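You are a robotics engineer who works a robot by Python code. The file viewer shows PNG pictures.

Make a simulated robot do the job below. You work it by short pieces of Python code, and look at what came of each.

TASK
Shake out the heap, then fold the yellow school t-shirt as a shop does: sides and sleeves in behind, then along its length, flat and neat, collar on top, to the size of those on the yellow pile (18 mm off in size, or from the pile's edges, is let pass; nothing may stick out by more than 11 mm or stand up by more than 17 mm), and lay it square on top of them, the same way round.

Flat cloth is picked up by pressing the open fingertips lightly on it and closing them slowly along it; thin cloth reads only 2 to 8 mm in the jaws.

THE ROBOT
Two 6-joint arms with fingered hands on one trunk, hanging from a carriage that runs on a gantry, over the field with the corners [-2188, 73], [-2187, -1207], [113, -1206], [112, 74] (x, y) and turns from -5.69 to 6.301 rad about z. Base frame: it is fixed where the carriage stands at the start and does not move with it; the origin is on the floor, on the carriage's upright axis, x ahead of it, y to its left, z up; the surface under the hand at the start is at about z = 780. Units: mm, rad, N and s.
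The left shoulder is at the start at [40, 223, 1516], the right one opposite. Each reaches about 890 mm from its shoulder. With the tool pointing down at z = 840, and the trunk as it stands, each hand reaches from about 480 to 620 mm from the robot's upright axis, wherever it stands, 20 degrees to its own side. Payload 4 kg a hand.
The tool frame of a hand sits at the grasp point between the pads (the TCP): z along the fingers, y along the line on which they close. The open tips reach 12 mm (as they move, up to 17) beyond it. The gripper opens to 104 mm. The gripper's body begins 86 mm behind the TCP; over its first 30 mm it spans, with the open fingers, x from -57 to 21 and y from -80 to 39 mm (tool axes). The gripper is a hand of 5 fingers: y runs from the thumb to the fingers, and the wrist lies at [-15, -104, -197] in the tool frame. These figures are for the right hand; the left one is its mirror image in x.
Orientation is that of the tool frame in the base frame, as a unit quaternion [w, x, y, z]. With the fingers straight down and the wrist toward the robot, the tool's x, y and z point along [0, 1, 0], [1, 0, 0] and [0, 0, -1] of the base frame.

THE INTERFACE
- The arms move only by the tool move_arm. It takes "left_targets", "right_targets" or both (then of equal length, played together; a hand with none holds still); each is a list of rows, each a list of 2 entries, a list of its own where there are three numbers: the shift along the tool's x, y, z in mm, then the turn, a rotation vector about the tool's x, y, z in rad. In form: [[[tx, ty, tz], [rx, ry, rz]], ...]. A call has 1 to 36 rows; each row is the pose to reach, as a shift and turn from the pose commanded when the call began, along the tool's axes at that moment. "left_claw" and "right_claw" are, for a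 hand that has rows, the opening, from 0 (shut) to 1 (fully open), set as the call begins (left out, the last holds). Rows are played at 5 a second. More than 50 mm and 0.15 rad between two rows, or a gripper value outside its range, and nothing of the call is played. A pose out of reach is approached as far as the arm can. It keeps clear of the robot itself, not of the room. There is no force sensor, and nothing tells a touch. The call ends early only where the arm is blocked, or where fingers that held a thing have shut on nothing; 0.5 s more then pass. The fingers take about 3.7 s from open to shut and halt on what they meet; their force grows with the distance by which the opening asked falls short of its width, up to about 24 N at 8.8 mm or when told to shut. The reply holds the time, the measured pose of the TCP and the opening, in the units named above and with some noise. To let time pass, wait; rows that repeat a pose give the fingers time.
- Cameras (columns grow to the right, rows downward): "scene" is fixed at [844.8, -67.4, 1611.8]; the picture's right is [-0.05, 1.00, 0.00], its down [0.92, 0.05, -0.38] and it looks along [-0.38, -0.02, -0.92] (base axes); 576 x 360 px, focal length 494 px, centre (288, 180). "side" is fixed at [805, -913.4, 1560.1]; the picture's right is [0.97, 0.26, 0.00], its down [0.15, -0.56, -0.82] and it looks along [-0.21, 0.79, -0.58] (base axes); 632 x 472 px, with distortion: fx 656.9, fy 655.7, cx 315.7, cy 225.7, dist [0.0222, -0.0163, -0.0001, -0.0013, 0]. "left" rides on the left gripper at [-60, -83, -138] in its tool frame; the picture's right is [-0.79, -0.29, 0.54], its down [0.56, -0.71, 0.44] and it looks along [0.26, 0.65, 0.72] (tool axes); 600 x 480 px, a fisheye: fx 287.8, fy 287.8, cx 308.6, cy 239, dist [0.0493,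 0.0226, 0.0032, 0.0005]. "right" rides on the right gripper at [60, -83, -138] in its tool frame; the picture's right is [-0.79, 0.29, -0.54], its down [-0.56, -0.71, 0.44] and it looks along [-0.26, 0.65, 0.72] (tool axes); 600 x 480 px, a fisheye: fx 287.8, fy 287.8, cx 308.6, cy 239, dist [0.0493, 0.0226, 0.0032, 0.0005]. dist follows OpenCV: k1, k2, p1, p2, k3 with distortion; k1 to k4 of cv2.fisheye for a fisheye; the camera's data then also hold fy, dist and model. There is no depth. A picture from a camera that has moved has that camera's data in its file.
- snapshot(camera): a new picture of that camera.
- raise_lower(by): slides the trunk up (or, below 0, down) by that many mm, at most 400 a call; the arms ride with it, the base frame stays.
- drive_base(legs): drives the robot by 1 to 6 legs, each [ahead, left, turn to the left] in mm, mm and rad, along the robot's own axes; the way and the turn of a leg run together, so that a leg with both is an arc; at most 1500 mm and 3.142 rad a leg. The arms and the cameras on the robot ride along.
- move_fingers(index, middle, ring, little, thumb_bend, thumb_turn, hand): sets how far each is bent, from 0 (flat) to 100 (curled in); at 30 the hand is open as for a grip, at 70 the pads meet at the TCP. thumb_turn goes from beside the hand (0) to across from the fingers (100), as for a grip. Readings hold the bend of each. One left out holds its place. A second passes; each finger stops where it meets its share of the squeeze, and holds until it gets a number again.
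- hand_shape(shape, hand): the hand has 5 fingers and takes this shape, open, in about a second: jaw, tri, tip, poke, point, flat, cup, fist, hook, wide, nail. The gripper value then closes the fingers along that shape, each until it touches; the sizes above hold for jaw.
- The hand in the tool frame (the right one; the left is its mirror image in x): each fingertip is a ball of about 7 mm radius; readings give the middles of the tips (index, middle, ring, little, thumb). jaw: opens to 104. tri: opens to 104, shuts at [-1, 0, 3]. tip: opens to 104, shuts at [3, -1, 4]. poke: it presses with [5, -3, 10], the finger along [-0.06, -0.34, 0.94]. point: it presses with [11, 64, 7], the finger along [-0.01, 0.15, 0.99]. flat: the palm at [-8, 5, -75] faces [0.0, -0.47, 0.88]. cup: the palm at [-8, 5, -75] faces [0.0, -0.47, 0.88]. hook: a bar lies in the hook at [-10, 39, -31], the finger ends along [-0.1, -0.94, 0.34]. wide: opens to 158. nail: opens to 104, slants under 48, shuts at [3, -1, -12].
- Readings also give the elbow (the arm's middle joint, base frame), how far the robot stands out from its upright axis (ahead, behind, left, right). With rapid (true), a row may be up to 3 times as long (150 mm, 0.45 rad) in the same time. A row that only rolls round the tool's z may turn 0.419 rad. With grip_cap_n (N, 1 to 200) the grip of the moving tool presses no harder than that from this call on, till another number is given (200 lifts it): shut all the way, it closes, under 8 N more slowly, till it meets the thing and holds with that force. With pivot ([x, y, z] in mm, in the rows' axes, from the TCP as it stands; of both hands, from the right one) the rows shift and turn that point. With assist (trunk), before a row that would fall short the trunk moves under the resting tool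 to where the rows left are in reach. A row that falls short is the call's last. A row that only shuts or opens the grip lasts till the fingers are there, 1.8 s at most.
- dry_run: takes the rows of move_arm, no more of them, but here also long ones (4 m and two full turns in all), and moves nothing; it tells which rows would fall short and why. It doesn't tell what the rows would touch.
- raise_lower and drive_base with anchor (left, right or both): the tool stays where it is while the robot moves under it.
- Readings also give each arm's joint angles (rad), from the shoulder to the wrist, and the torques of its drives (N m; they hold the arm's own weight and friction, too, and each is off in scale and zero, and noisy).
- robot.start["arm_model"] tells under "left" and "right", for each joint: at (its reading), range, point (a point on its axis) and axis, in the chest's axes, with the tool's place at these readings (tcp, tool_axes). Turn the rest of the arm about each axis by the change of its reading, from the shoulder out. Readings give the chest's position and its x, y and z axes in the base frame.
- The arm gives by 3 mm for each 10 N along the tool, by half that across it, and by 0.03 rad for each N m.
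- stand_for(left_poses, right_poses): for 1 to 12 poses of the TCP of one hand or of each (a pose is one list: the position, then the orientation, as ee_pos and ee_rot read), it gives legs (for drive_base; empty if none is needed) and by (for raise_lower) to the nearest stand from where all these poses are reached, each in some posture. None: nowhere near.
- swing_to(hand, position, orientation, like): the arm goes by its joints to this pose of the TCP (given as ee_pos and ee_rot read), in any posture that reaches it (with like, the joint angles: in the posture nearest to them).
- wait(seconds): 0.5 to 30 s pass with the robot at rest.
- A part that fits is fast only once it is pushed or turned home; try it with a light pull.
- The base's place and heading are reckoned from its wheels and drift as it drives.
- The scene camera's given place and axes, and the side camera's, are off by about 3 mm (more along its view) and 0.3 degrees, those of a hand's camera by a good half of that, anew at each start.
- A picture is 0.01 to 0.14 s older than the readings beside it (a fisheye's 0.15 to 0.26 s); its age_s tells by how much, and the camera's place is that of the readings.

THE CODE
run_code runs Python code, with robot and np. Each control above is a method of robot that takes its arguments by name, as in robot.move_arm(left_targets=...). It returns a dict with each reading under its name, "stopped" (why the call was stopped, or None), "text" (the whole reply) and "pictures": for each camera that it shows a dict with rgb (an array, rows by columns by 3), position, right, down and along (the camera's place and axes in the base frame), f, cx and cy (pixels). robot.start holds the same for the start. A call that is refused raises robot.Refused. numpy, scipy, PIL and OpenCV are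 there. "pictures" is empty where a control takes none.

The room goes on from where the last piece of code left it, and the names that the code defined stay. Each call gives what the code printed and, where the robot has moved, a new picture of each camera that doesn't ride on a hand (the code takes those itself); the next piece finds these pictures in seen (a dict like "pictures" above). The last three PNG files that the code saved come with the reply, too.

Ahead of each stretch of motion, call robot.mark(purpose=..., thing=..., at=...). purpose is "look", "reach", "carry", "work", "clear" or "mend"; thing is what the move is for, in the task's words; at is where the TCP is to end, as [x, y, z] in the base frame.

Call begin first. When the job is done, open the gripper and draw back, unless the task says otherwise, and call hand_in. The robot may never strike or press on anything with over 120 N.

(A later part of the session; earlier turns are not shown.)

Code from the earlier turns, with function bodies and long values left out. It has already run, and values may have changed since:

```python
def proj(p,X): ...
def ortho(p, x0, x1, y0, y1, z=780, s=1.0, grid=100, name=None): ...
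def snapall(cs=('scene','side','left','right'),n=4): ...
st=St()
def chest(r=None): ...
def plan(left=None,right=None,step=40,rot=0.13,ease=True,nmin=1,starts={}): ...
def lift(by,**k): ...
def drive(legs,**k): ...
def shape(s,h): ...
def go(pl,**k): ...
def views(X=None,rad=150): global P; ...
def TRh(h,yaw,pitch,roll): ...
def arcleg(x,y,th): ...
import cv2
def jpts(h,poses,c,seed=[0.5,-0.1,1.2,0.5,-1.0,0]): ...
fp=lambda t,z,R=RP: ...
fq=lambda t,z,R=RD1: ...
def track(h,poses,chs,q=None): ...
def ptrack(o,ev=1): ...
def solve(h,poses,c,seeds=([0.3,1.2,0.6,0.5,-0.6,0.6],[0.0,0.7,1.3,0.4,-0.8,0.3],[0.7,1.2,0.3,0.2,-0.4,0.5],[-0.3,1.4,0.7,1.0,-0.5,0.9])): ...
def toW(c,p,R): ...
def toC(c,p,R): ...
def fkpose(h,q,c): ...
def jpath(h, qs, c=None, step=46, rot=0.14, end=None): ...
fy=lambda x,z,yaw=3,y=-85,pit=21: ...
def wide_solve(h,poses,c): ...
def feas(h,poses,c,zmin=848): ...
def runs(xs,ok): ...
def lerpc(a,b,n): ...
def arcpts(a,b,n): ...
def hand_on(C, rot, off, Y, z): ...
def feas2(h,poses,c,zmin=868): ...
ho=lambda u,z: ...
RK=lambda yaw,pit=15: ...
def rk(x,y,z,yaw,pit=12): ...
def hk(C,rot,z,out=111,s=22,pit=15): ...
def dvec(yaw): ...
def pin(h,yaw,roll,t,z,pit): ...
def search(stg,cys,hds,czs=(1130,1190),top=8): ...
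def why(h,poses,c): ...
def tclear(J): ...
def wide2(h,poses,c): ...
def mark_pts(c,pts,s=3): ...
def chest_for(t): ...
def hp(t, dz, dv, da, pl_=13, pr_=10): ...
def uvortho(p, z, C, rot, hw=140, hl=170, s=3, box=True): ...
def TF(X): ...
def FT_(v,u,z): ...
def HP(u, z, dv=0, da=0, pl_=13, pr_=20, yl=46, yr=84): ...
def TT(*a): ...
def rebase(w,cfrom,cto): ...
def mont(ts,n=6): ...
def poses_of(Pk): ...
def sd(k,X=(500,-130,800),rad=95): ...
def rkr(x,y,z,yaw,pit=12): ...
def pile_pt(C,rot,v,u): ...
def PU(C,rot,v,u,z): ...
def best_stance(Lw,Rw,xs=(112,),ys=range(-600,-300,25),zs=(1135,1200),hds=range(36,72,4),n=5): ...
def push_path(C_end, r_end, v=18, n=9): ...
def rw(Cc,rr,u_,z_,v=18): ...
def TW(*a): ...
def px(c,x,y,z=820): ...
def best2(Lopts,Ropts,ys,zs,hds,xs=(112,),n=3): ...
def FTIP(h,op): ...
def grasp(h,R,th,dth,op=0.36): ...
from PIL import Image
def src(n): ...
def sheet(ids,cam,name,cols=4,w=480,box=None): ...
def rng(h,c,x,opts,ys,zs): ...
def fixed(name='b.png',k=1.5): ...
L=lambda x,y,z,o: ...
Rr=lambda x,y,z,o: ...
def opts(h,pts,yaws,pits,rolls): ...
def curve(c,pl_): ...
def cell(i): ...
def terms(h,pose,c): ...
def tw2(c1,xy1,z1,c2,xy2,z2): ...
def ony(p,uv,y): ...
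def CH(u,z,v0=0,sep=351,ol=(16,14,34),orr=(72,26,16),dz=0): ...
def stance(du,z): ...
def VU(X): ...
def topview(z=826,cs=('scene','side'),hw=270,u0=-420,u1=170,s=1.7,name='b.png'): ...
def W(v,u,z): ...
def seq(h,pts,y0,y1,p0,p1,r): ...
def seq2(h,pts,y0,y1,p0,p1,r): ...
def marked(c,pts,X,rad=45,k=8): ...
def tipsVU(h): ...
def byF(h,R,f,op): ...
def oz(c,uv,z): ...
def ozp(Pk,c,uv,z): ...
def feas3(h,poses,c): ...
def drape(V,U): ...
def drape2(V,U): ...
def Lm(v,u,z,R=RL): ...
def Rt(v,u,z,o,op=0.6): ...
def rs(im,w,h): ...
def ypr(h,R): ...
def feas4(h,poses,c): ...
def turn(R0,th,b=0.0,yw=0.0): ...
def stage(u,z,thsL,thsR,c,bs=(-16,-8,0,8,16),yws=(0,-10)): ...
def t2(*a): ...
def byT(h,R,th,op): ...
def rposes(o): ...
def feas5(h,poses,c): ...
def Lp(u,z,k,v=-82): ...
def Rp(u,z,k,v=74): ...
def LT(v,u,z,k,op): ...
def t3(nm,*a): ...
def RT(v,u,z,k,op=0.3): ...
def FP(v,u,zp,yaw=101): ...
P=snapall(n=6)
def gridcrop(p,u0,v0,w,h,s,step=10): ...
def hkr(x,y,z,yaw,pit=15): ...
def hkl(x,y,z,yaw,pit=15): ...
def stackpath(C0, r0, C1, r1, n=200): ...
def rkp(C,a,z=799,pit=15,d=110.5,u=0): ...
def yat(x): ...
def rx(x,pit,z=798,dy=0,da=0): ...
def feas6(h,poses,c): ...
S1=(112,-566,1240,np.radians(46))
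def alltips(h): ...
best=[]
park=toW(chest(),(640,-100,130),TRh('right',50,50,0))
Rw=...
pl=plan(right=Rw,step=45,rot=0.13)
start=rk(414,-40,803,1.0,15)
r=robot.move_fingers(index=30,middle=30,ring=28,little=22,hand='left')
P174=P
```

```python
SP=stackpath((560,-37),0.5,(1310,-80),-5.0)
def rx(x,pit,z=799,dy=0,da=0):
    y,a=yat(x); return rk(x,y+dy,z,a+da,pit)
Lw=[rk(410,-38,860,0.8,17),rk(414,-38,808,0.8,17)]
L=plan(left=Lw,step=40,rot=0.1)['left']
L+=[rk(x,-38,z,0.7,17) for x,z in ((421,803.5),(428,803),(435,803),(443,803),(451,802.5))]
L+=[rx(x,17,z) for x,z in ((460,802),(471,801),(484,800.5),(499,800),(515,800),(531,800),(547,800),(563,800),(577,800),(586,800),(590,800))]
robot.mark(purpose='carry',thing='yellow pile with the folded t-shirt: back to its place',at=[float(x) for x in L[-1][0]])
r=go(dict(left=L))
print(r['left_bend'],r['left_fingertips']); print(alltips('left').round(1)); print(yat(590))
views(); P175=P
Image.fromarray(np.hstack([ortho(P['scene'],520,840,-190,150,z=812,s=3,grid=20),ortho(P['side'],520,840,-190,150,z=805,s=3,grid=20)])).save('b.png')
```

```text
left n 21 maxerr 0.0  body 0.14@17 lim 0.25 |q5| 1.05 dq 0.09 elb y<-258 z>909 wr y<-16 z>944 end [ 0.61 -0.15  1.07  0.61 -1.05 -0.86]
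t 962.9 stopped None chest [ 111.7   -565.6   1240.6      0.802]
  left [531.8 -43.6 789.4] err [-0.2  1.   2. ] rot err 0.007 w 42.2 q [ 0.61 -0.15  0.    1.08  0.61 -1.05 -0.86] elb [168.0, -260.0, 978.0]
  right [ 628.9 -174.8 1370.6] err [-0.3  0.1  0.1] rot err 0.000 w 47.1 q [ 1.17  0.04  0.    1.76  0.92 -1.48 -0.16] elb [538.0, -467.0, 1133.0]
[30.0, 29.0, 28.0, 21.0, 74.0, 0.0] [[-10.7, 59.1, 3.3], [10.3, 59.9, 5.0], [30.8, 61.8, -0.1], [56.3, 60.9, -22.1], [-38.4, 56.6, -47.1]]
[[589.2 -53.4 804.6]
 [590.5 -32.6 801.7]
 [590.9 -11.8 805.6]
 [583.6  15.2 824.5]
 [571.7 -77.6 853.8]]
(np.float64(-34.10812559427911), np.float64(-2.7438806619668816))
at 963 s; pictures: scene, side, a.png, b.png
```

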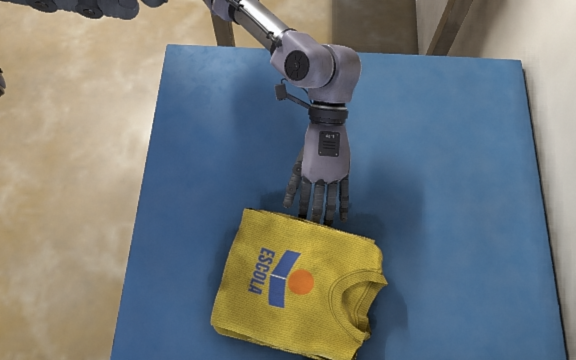

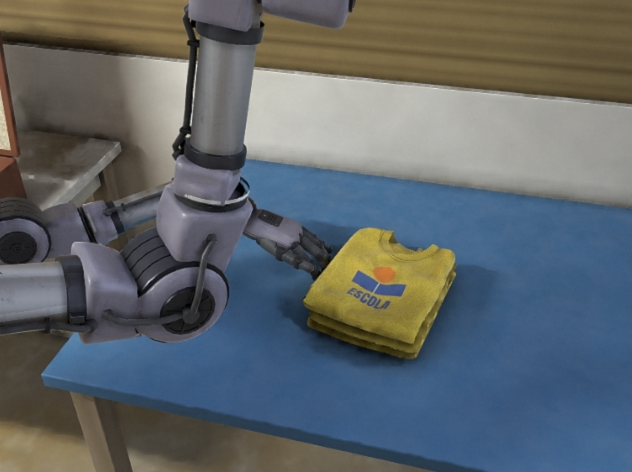

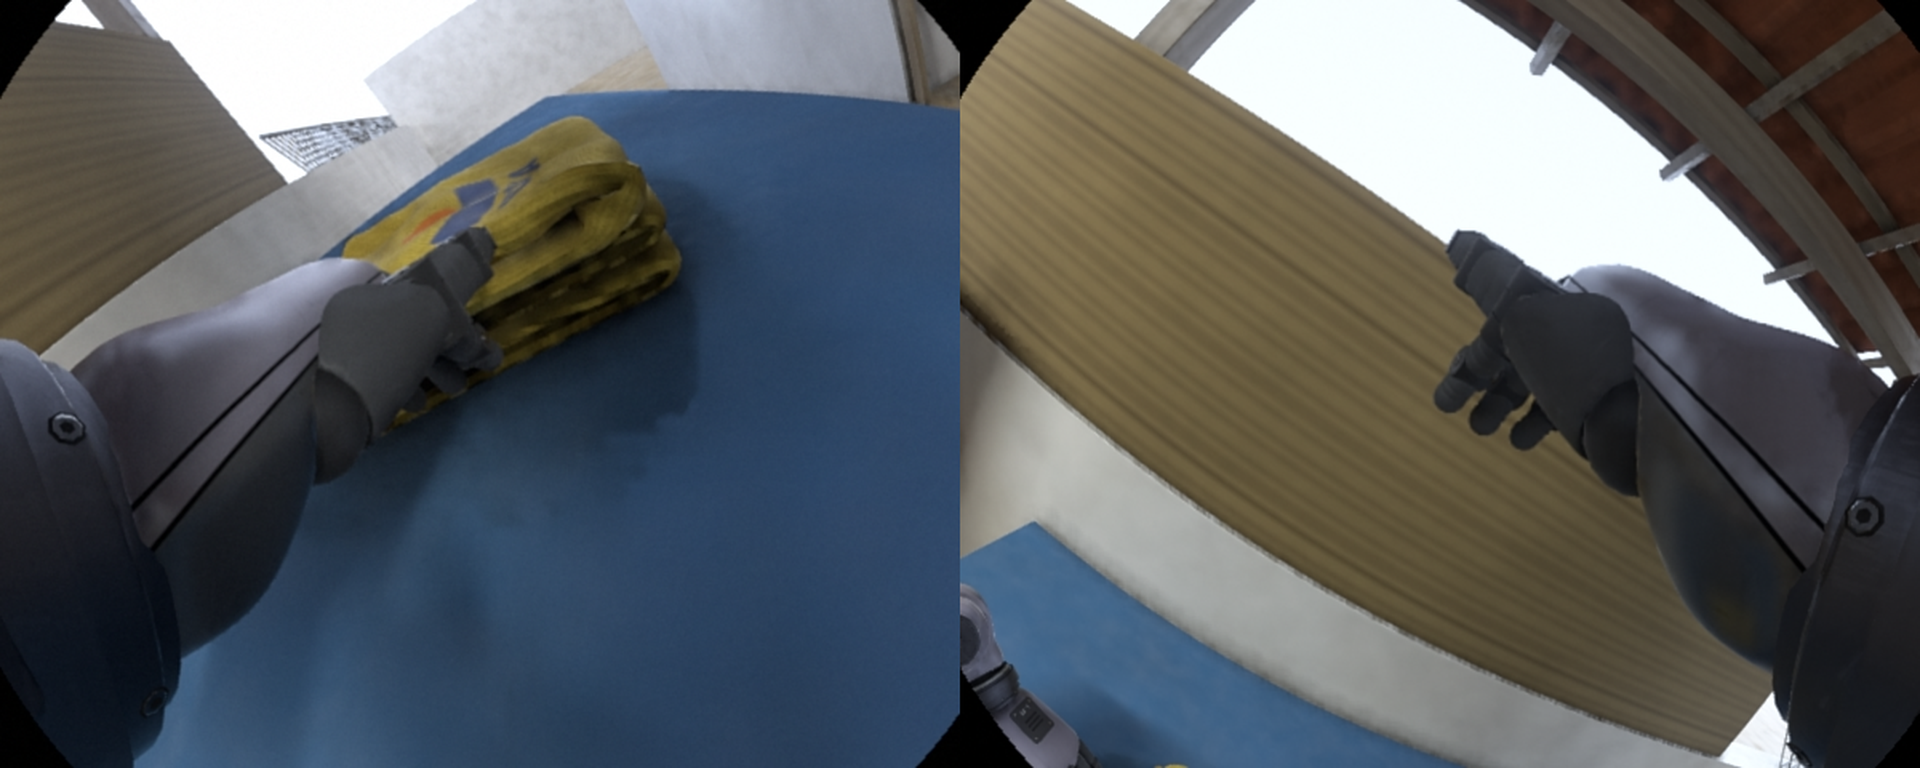

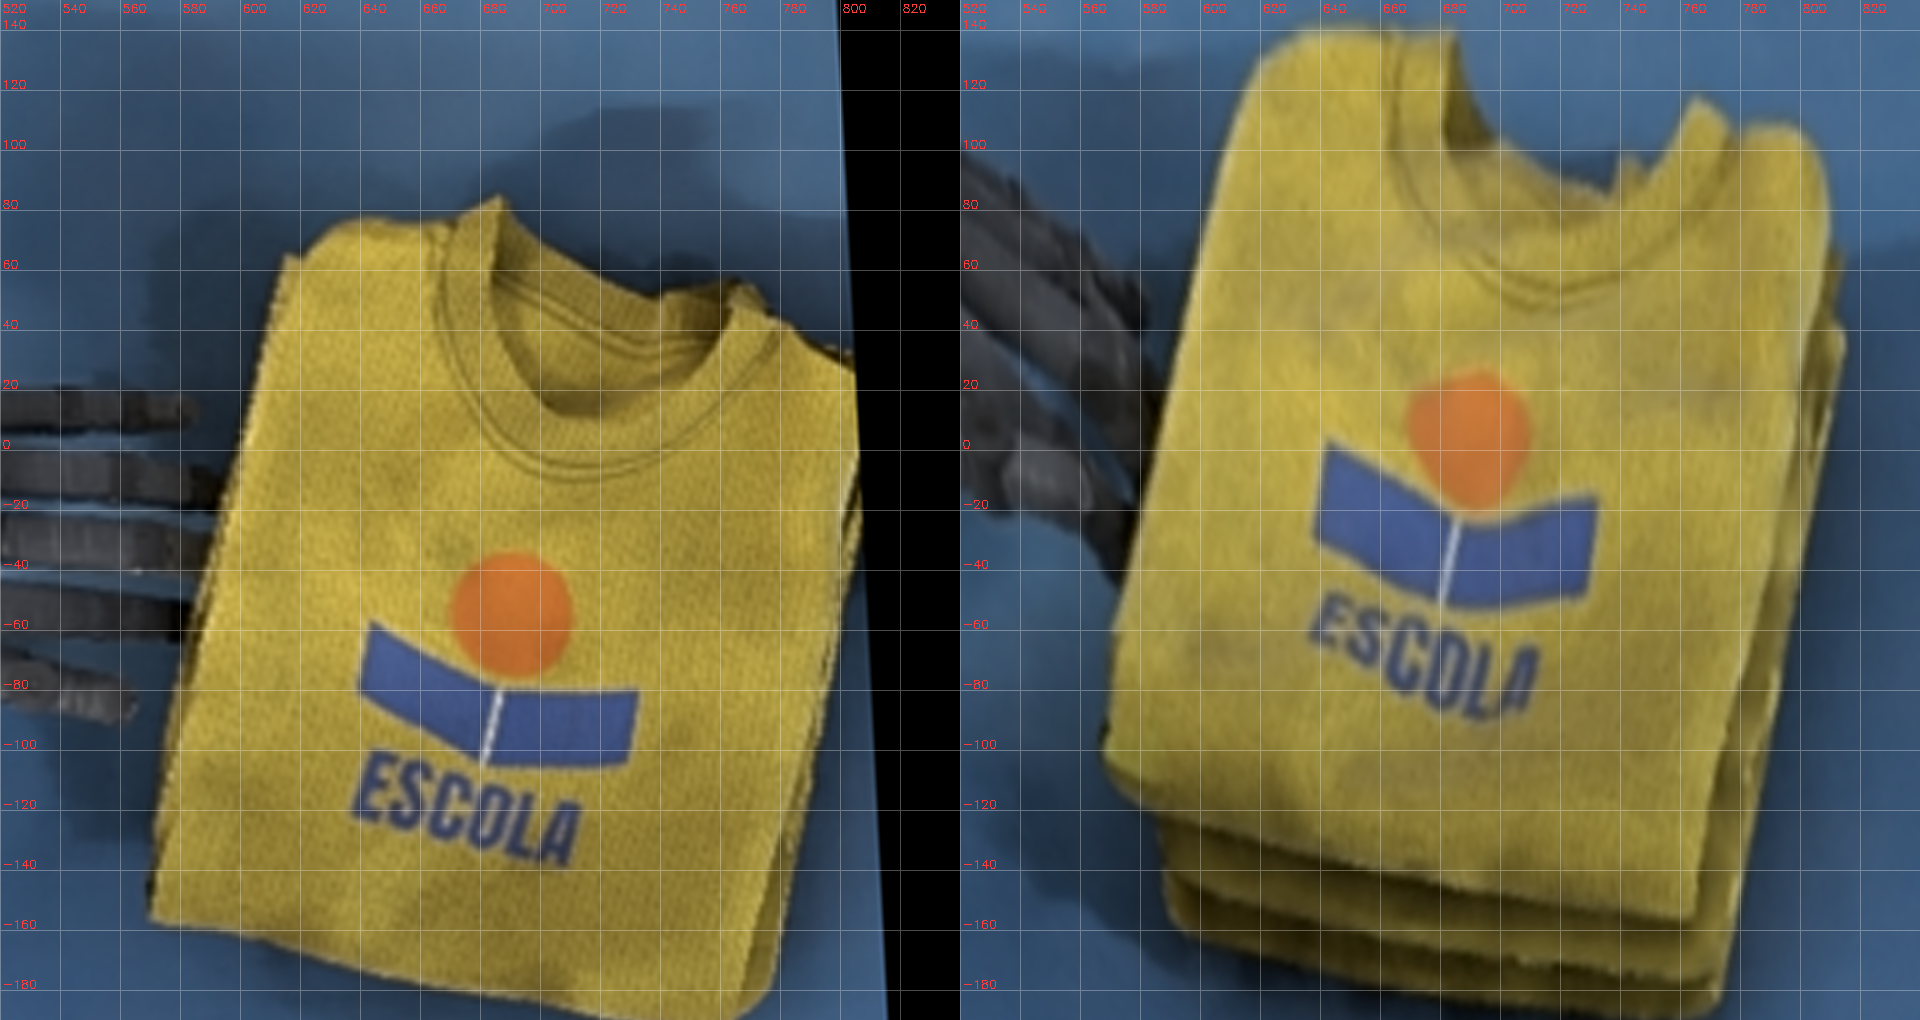

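```python
P=snapall(n=6); P175=P
im=gridcrop(P['left'],200,60,240,220,5)
def mark(im,p,X,u0,v0,s,col=(255,0,0),r=4):
    u,v=proj(p,np.array(X,float)); cv2.circle(im,(int((u-u0+.5)*s),int((v-v0+.5)*s)),r,col,-1)
for t in alltips('left'): mark(im,P['left'],t,200,60,5)
im=np.clip((im/255.)**0.7*255,0,255).astype(np.uint8)
Image.fromarray(im).save('a.png')
im=gridcrop(P['side'],290,215,180,155,7)
for t in alltips('left'): mark(im,P['side'],t,290,215,7)
Image.fromarray(im).save('c.png')
g=lambda a:np.clip((a/255.)**0.7*255,0,255).astype(np.uint8)
Image.fromarray(np.hstack([g(ortho(P['left'],540,700,-200,100,z=z,s=4,grid=20)) for z in (784,804,825)])).save('b.png')
print(P['left']['position'])
```

```text
[410.8 -96.4 901.8]
at 963 s; pictures: a.png, c.png, b.png
```

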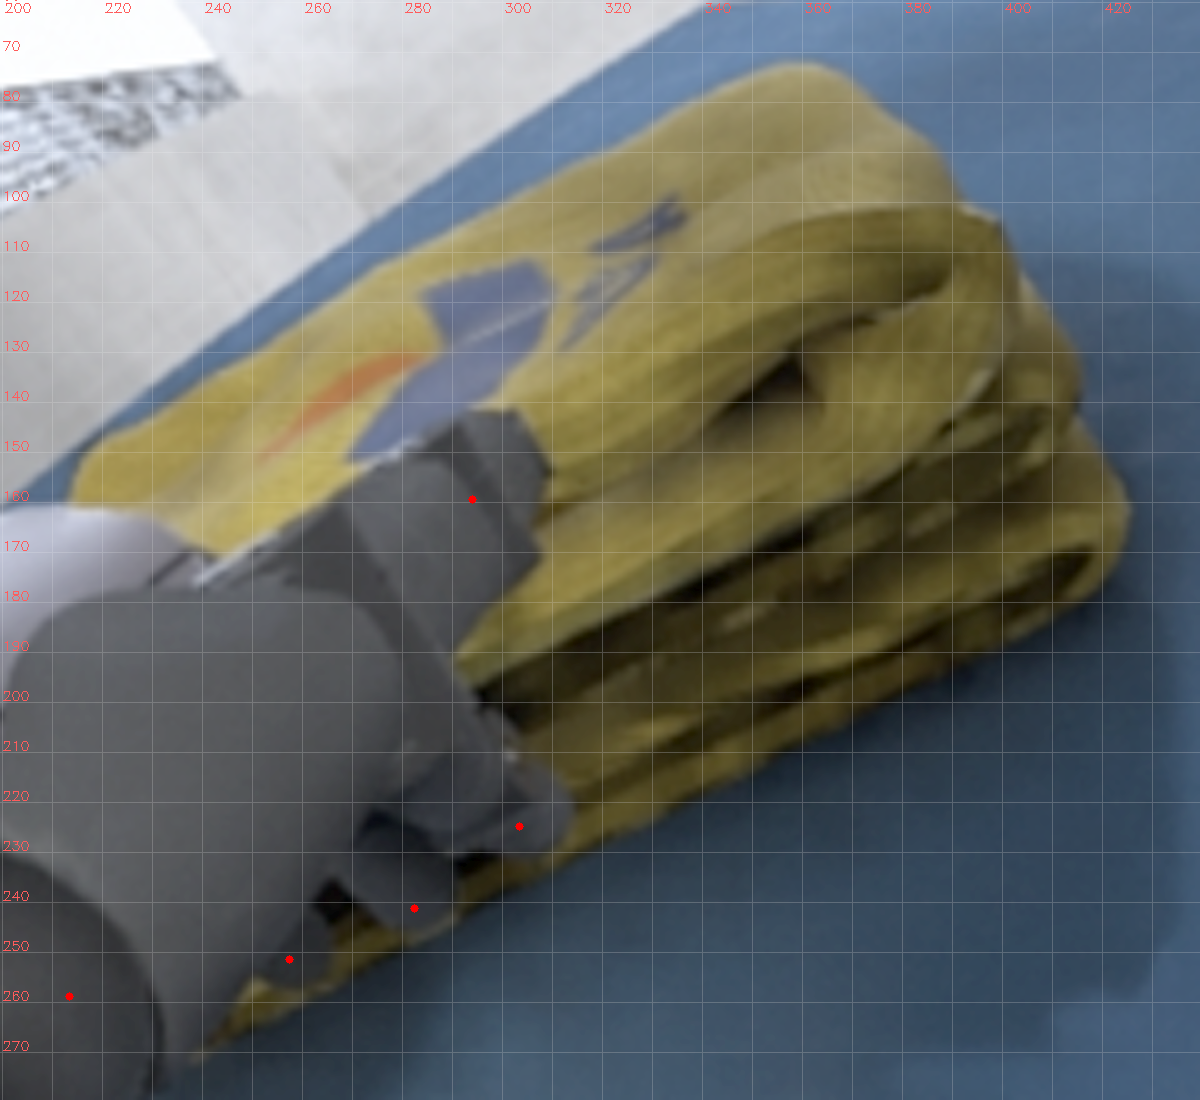

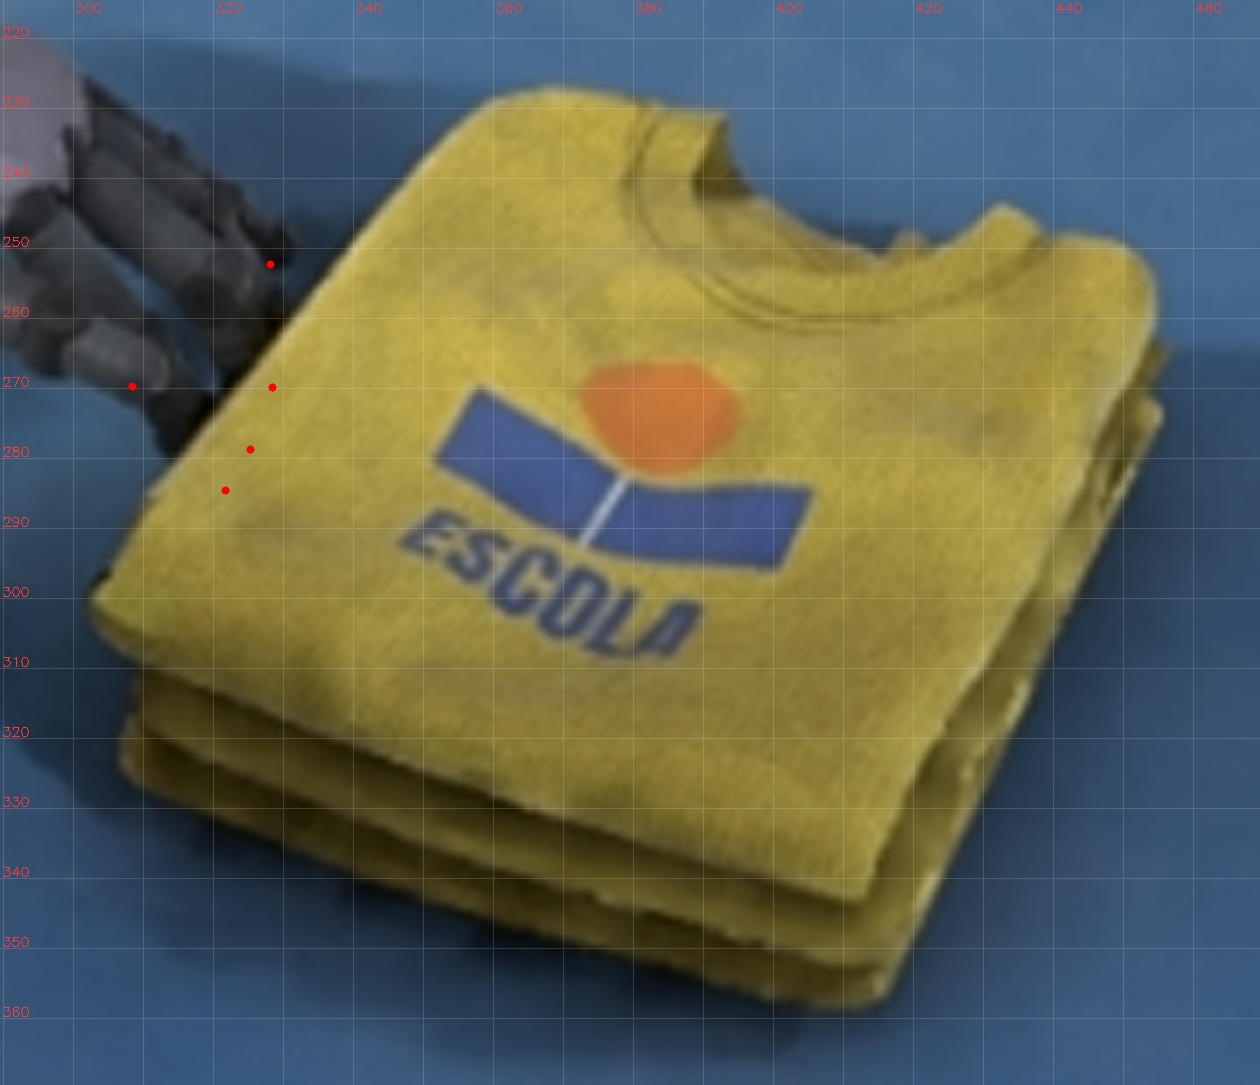

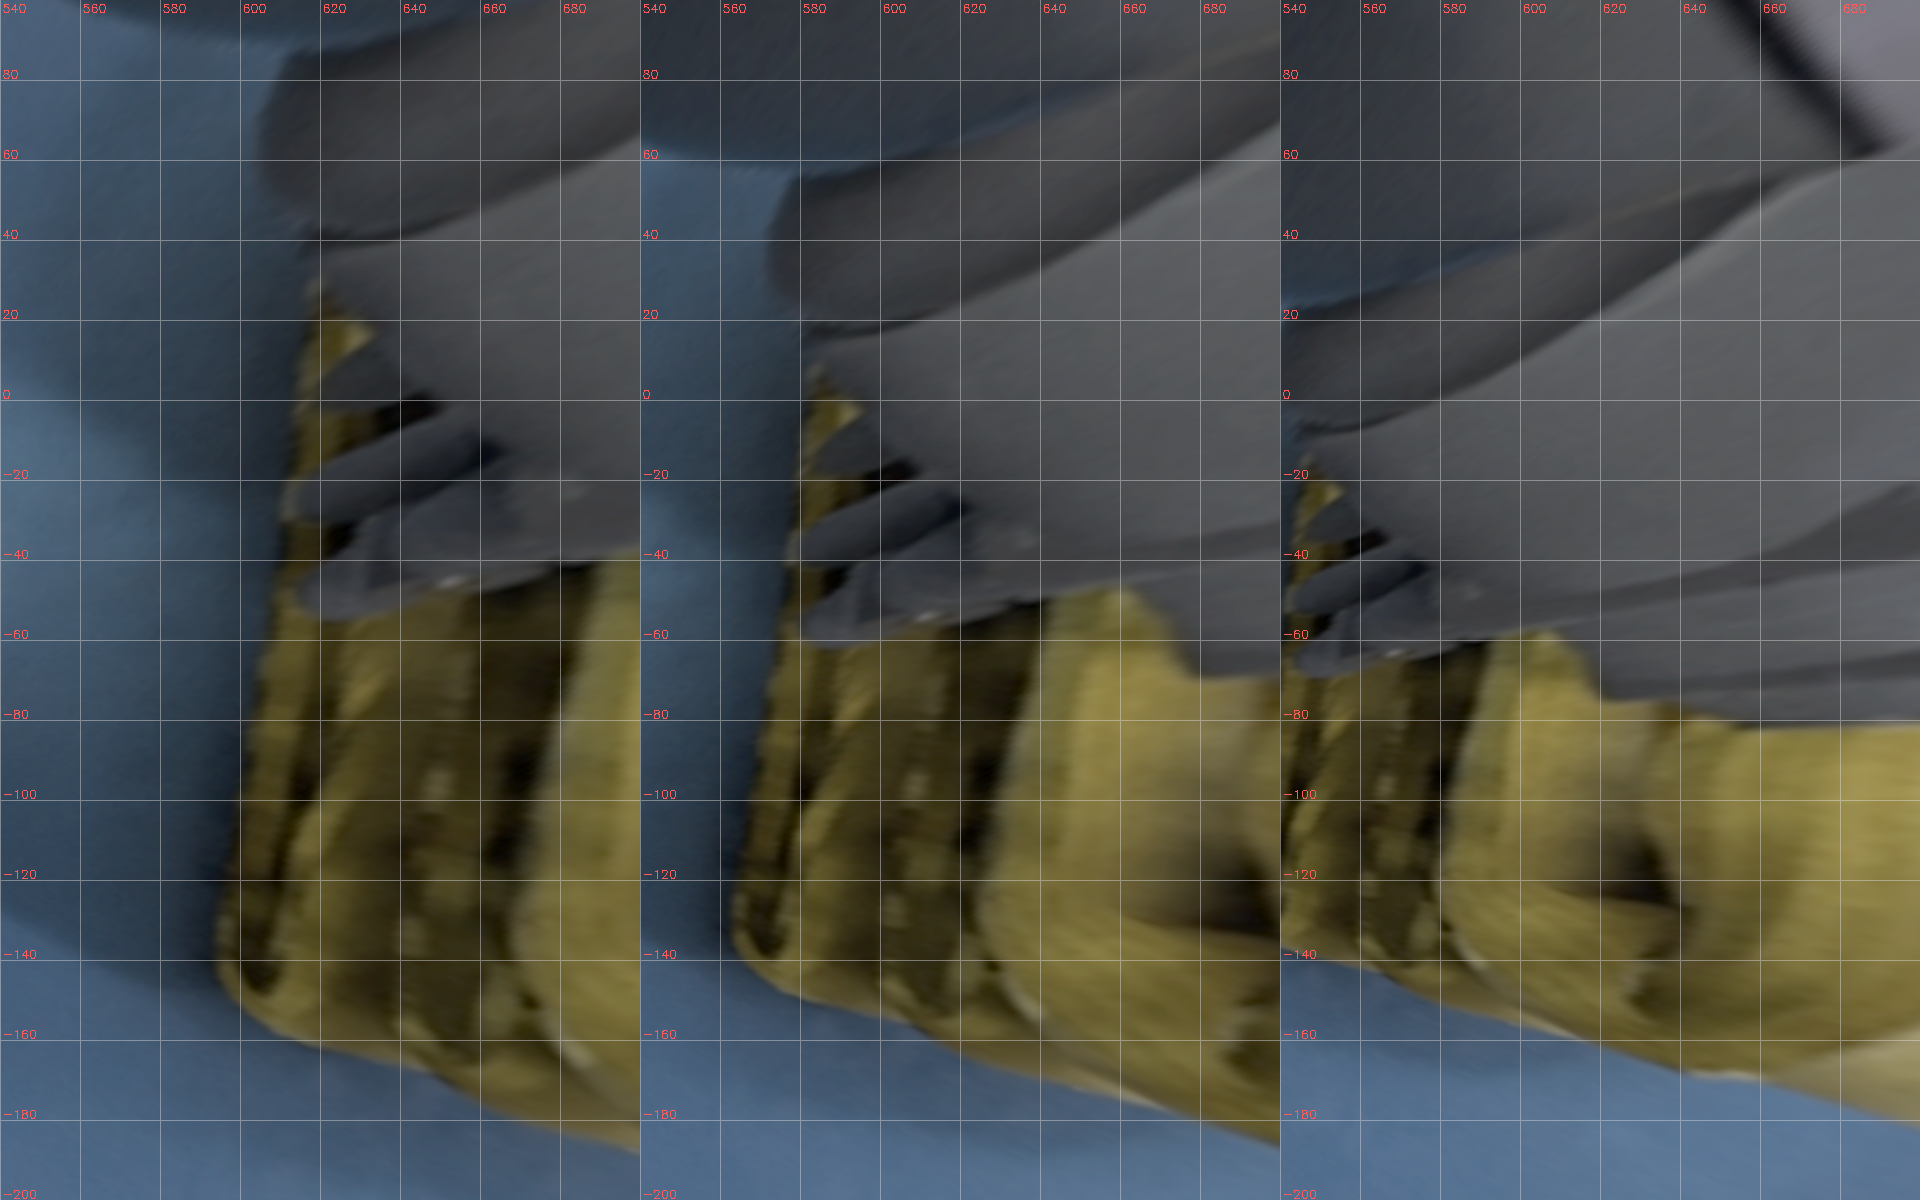

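```python
hold=rk(576,-54,806,1.0,17)
c0=chest(); cA=(111.5,-330,c0[2],np.radians(-6)); cB=(111.5,-62,c0[2],np.radians(-61.5))
chs=arcpts(c0,cA,6)+arcpts(cA,cB,6)[1:]
o=track('left',[hold]*len(chs),chs); ptrack(o)
print([np.round(a[:2]).tolist() for a in chs])
ps=[rk(x,-56,797,1,17) for x in range(580,1140,50)]
o2=track('left',ps,[cB]*len(ps),q=o[-1][0]); ptrack(o2)
```

```text
q [ 0.49 -0.2   1.28  0.49 -1.08 -0.76] e 0.0 body 0.05 elb [ 156 -297  957] wr [360 -50 950]
  q [ 0.31 -0.13  1.53  0.43 -1.07 -0.59] e 0.0 body 0.08 elb [ 132 -272  925] wr [360 -50 950]
  q [ 0.14 -0.05  1.76  0.37 -1.04 -0.4 ] e 0.0 body 0.14 elb [ 104 -235  904] wr [360 -50 950]
  q [-0.05  0.03  1.94  0.27 -0.97 -0.19] e 0.0 body 0.22 elb [  77 -186  896] wr [360 -50 950]
  q [-0.26  0.08  2.09  0.12 -0.89  0.06] e 0.0 body 0.27 elb [  55 -126  902] wr [360 -50 950]
  q [-0.49  0.11  2.2  -0.1  -0.78  0.33] e 0.0 body 0.30 elb [ 45 -62 924] wr [360 -51 950]
  q [-0.58  0.09  2.21 -0.35 -0.76  0.62] e 0.0 body 0.28 elb [ 50   0 937] wr [360 -51 950]
  q [-0.66  0.06  2.21 -0.58 -0.78  0.9 ] e 0.0 body 0.25 elb [ 67  60 950] wr [360 -51 950]
  q [-0.73  0.    2.21 -0.77 -0.83  1.13] e 0.0 body 0.19 elb [ 93 111 964] wr [360 -51 950]
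  q [-0.79 -0.09  2.21 -0.94 -0.89  1.31] e 0.0 body 0.10 elb [123 151 978] wr [360 -51 950]
  q [-0.84 -0.2   2.21 -1.09 -0.95  1.46] e 0.0 body -0.01 elb [155 180 994] wr [360 -51 950]
[[112.0, -566.0], [94.0, -520.0], [86.0, -472.0], [86.0, -423.0], [94.0, -376.0], [111.0, -330.0], [90.0, -278.0], [80.0, -224.0], [80.0, -168.0], [90.0, -114.0], [112.0, -62.0]]
  q [-0.83 -0.18  2.18 -1.08 -0.96  1.49] e 0.0 body 0.01 elb [165 182 989] wr [364 -53 941]
  q [-0.75  0.06  2.17 -0.91 -1.1   1.52] e 0.0 body 0.25 elb [242 206 970] wr [414 -53 941]
  q [-0.71  0.28  2.13 -0.75 -1.2   1.59] e 0.0 body 0.47 elb [319 223 969] wr [464 -53 941]
  q [-0.67  0.48  2.07 -0.6  -1.23  1.69] e 0.0 body 0.67 elb [388 231 983] wr [514 -53 941]
  q [-0.64  0.66  1.99 -0.46 -1.22  1.77] e 0.0 body 0.85 elb [ 445  231 1004] wr [564 -53 941]
  q [-0.6   0.78  1.88 -0.35 -1.16  1.82] e 0.0 body 0.97 elb [ 487  223 1022] wr [614 -53 941]
  q [-0.52  0.86  1.76 -0.27 -1.07  1.82] e 0.0 body 1.05 elb [ 513  209 1030] wr [664 -53 941]
  q [-0.41  0.88  1.6  -0.2  -0.97  1.75] e 0.0 body 1.07 elb [ 530  189 1027] wr [714 -53 941]
  q [-0.26  0.87  1.41 -0.14 -0.86  1.62] e 0.0 body 1.06 elb [ 543  160 1017] wr [764 -53 941]
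  q [-0.07  0.83  1.19 -0.1  -0.75  1.46] e 0.0 body 1.02 elb [ 557  119 1007] wr [814 -53 941]
  q [ 0.18  0.79  0.87 -0.08 -0.6   1.26] e 0.0 body 0.98 elb [ 576   61 1008] wr [864 -53 941]
  q [ 0.74  0.73  0.1  -0.22 -0.22  1.02] e 12.1 body 1.07 elb [ 621  -53 1071] wr [908 -55 941]
at 963 s; pictures: none, as the robot has not moved
```

```python
robot.mark(purpose='carry',thing='yellow pile with the folded t-shirt: back to its place',at=[622,-66,787])
r=go(dict(left=[rk(583,-36,803,-2,17),rk(575,-47,806,-0.5,17),rk(572,-57,806,1,17)]))
r=robot.move_fingers(middle=33,hand='left'); st.r=r
r=drive([arcleg(cA[0],cA[1],cA[3])],anchor='left')
print(alltips('left').round(1)); print(r['left_bend'])
views(); P176=P
Image.fromarray(np.hstack([ortho(P['scene'],520,840,-210,130,z=812,s=3,grid=20),ortho(P['side'],520,840,-210,130,z=805,s=3,grid=20)])).save('b.png')
```

```text
left n 3 maxerr 0.0  body 0.05@2 lim 0.20 |q5| 1.07 dq 0.11 elb y<-266 z>954 wr y<-21 z>947 end [ 0.47 -0.2   1.3   0.49 -1.09 -0.75]
t 964.1 stopped None chest [ 112.    -565.8   1240.5      0.802]
  left [515.2 -71.1 793.8] err [0.4 0.2 0.4] rot err 0.005 w 42.2 q [ 0.47 -0.2   0.    1.31  0.49 -1.08 -0.75] elb [153.0, -301.0, 953.0]
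  right [ 629.3 -175.  1370.7] err [ 0.1 -0.1  0.2] rot err 0.000 w 47.1 q [ 1.17  0.04  0.    1.76  0.92 -1.48 -0.16] elb [539.0, -467.0, 1133.0]
t 972.9 stopped None chest [ 109.9   -329.5   1240.5     -0.094]
  left [511.  -66.2 793.7] err [0. 0. 0.] rot err 0.000 w 42.2 q [-0.5   0.09  0.    2.21 -0.11 -0.78  0.32] elb [37.0, -69.0, 925.0]
  right [ 738.1 -489.6 1370.7] err [0. 0. 0.] rot err 0.000 w 47.1 q [ 1.17  0.04  0.    1.76  0.92 -1.48 -0.16] elb [454.0, -601.0, 1133.0]
[[569.  -71.7 808.6]
 [564.8 -51.3 804.9]
 [567.6 -30.  809.4]
 [558.4  -3.5 828.2]
 [553.7 -96.8 858. ]]
[30.0, 33.0, 28.0, 21.0, 74.0, 0.0]
at 973 s; pictures: scene, side, a.png, b.png
```

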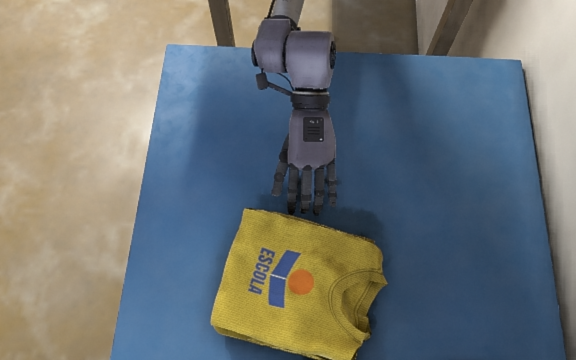

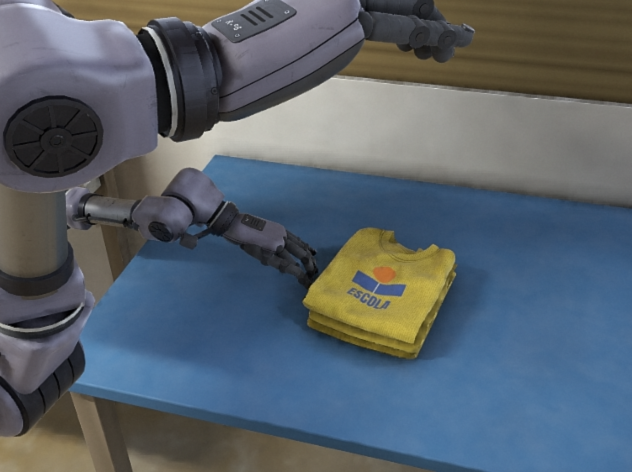

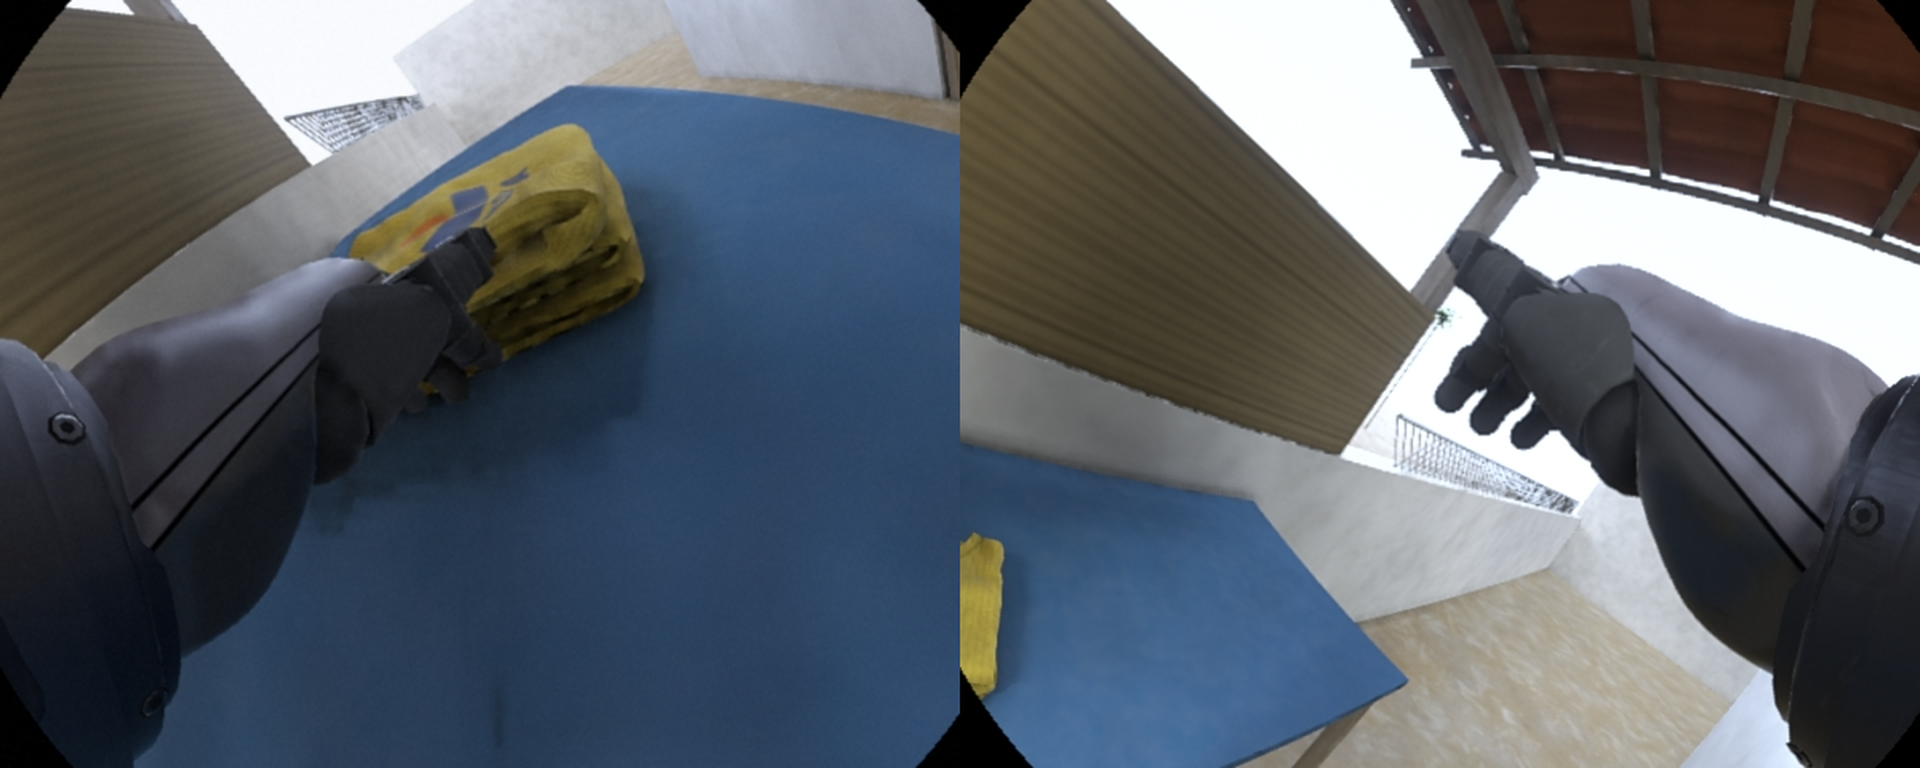

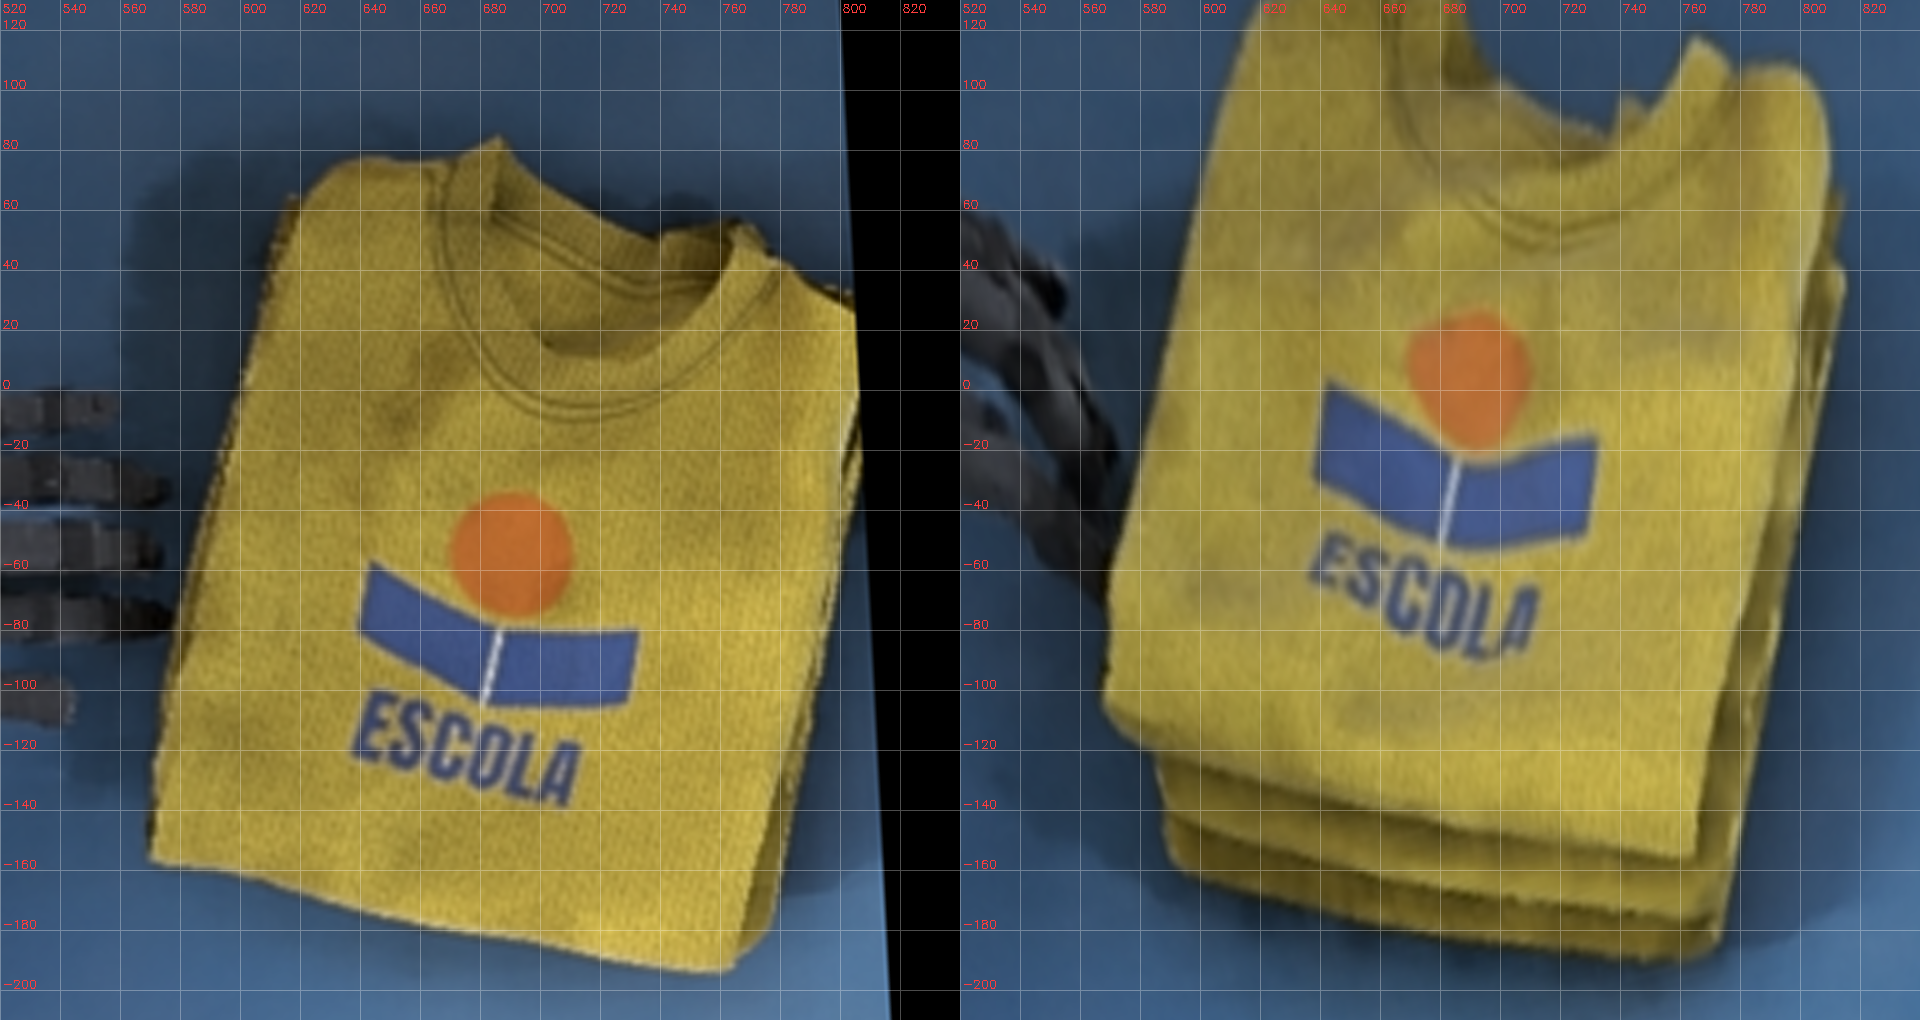

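```python
def logo(p,guess,z=845,s=3,R=90):
    x0,x1,y0,y1=guess[0]-R,guess[0]+R,guess[1]-R,guess[1]+R
    im=ortho(p,x0,x1,y0,y1,z=z,s=s,grid=0).astype(float); r_,g_,b_=im[...,0],im[...,1],im[...,2]
    yel=((r_>b_*1.5)&(g_>b_*1.4)).astype(np.uint8)
    from scipy import ndimage as ni
    lab,n=ni.label(yel); big=lab==(np.argmax(np.bincount(lab.ravel())[1:])+1); inside=ni.binary_fill_holes(big)
    blue=(b_>r_*1.05)&inside; org=(r_>g_*1.35)&inside
    blue=ni.binary_closing(blue,np.ones((1,9)))
    lab,n=ni.label(blue); bk=lab==(np.argmax(np.bincount(lab.ravel())[1:])+1)
    def xy(m): v,u=np.nonzero(m); return np.c_[x0+u/s,y1-v/s]
    B=xy(bk); O=xy(org); cb=B.mean(0); w,V=np.linalg.eigh(np.cov((B-cb).T)); a=np.degrees(np.arctan2(V[1,1],V[0,1])); a=(a+90)%180-90
    d=O.mean(0)-cb if len(O) else np.array([0,1.])
    return cb.round(1),round(a,1),O.mean(0).round(1),round(np.degrees(np.arctan2(-d[0],d[1])),1),len(B)
for nm,Pk,gs in (('174',P174,(540,-60)),('176',P176,(690,-80))):
    for c in ('scene','side'): print(nm,c,logo(Pk[c],gs))
L=[rk(x,y,z,1,17) for x,y,z in ((574,-57,800),(581,-59,797),(588,-60,796.5),(597,-60.3,796.5),(608,-60.7,796.5),(622,-61.2,796.5),(638,-61.7,796.5),(654,-62.3,796.5),(670,-62.8,796.5),(686,-63.4,796.5),(700,-63.9,796.5),(708,-64.2,796.5),(712,-64.3,796.5))]
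robot.mark(purpose='carry',thing='yellow pile with the folded t-shirt: back to its place',at=[float(x) for x in L[-1][0]])
r=go(dict(left=L)); print(alltips('left').round(1))
views(); P177=P
print(logo(P['side'],(815,-80)))
Image.fromarray(np.hstack([ortho(P['scene'],650,970,-210,130,z=812,s=3,grid=20),ortho(P['side'],650,970,-210,130,z=805,s=3,grid=20)])).save('b.png')
```

```text
174 scene (array([542.6, -69.8]), np.float64(-2.3), array([539.5, -38.3]), np.float64(5.7), 17778)
174 side (array([540.6, -61.8]), np.float64(-0.2), array([539.1, -28.2]), np.float64(2.5), 22274)
176 scene (array([692.1, -86.4]), np.float64(-15.1), array([697.1, -55.3]), np.float64(-9.0), 18009)
176 side (array([690.5, -77.3]), np.float64(-12.8), array([696.2, -44.4]), np.float64(-9.9), 22124)
left n 13 maxerr 0.0  body 0.25@2 lim 0.33 |q5| 0.77 dq 0.05 elb y<-75 z>896 wr y<-54 z>940 end [-0.06  0.06  1.84 -0.06 -0.85  0.24]
t 975.9 stopped None chest [ 109.7   -329.5   1240.5     -0.094]
  left [654.3 -79.  783.6] err [-0.5 -0.4 -0.3] rot err 0.002 w 43.3 q [-0.06  0.06  0.    1.84 -0.06 -0.85  0.24] elb [184.0, -91.0, 896.0]
  right [ 737.9 -489.6 1370.5] err [-0.2  0.  -0.2] rot err 0.000 w 47.1 q [ 1.17  0.04  0.    1.76  0.92 -1.48 -0.16] elb [454.0, -601.0, 1133.0]
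[[ 709.9  -86.   796.7]
 [ 708.2  -64.9  794.9]
 [ 713.   -42.4  802.4]
 [ 702.5  -17.1  818.4]
 [ 696.5 -110.4  847.9]]
(array([815.3, -70.5]), np.float64(-5.5), array([818.4, -37. ]), np.float64(-5.4), 22796)
at 976 s; pictures: scene, side, a.png, b.png
```

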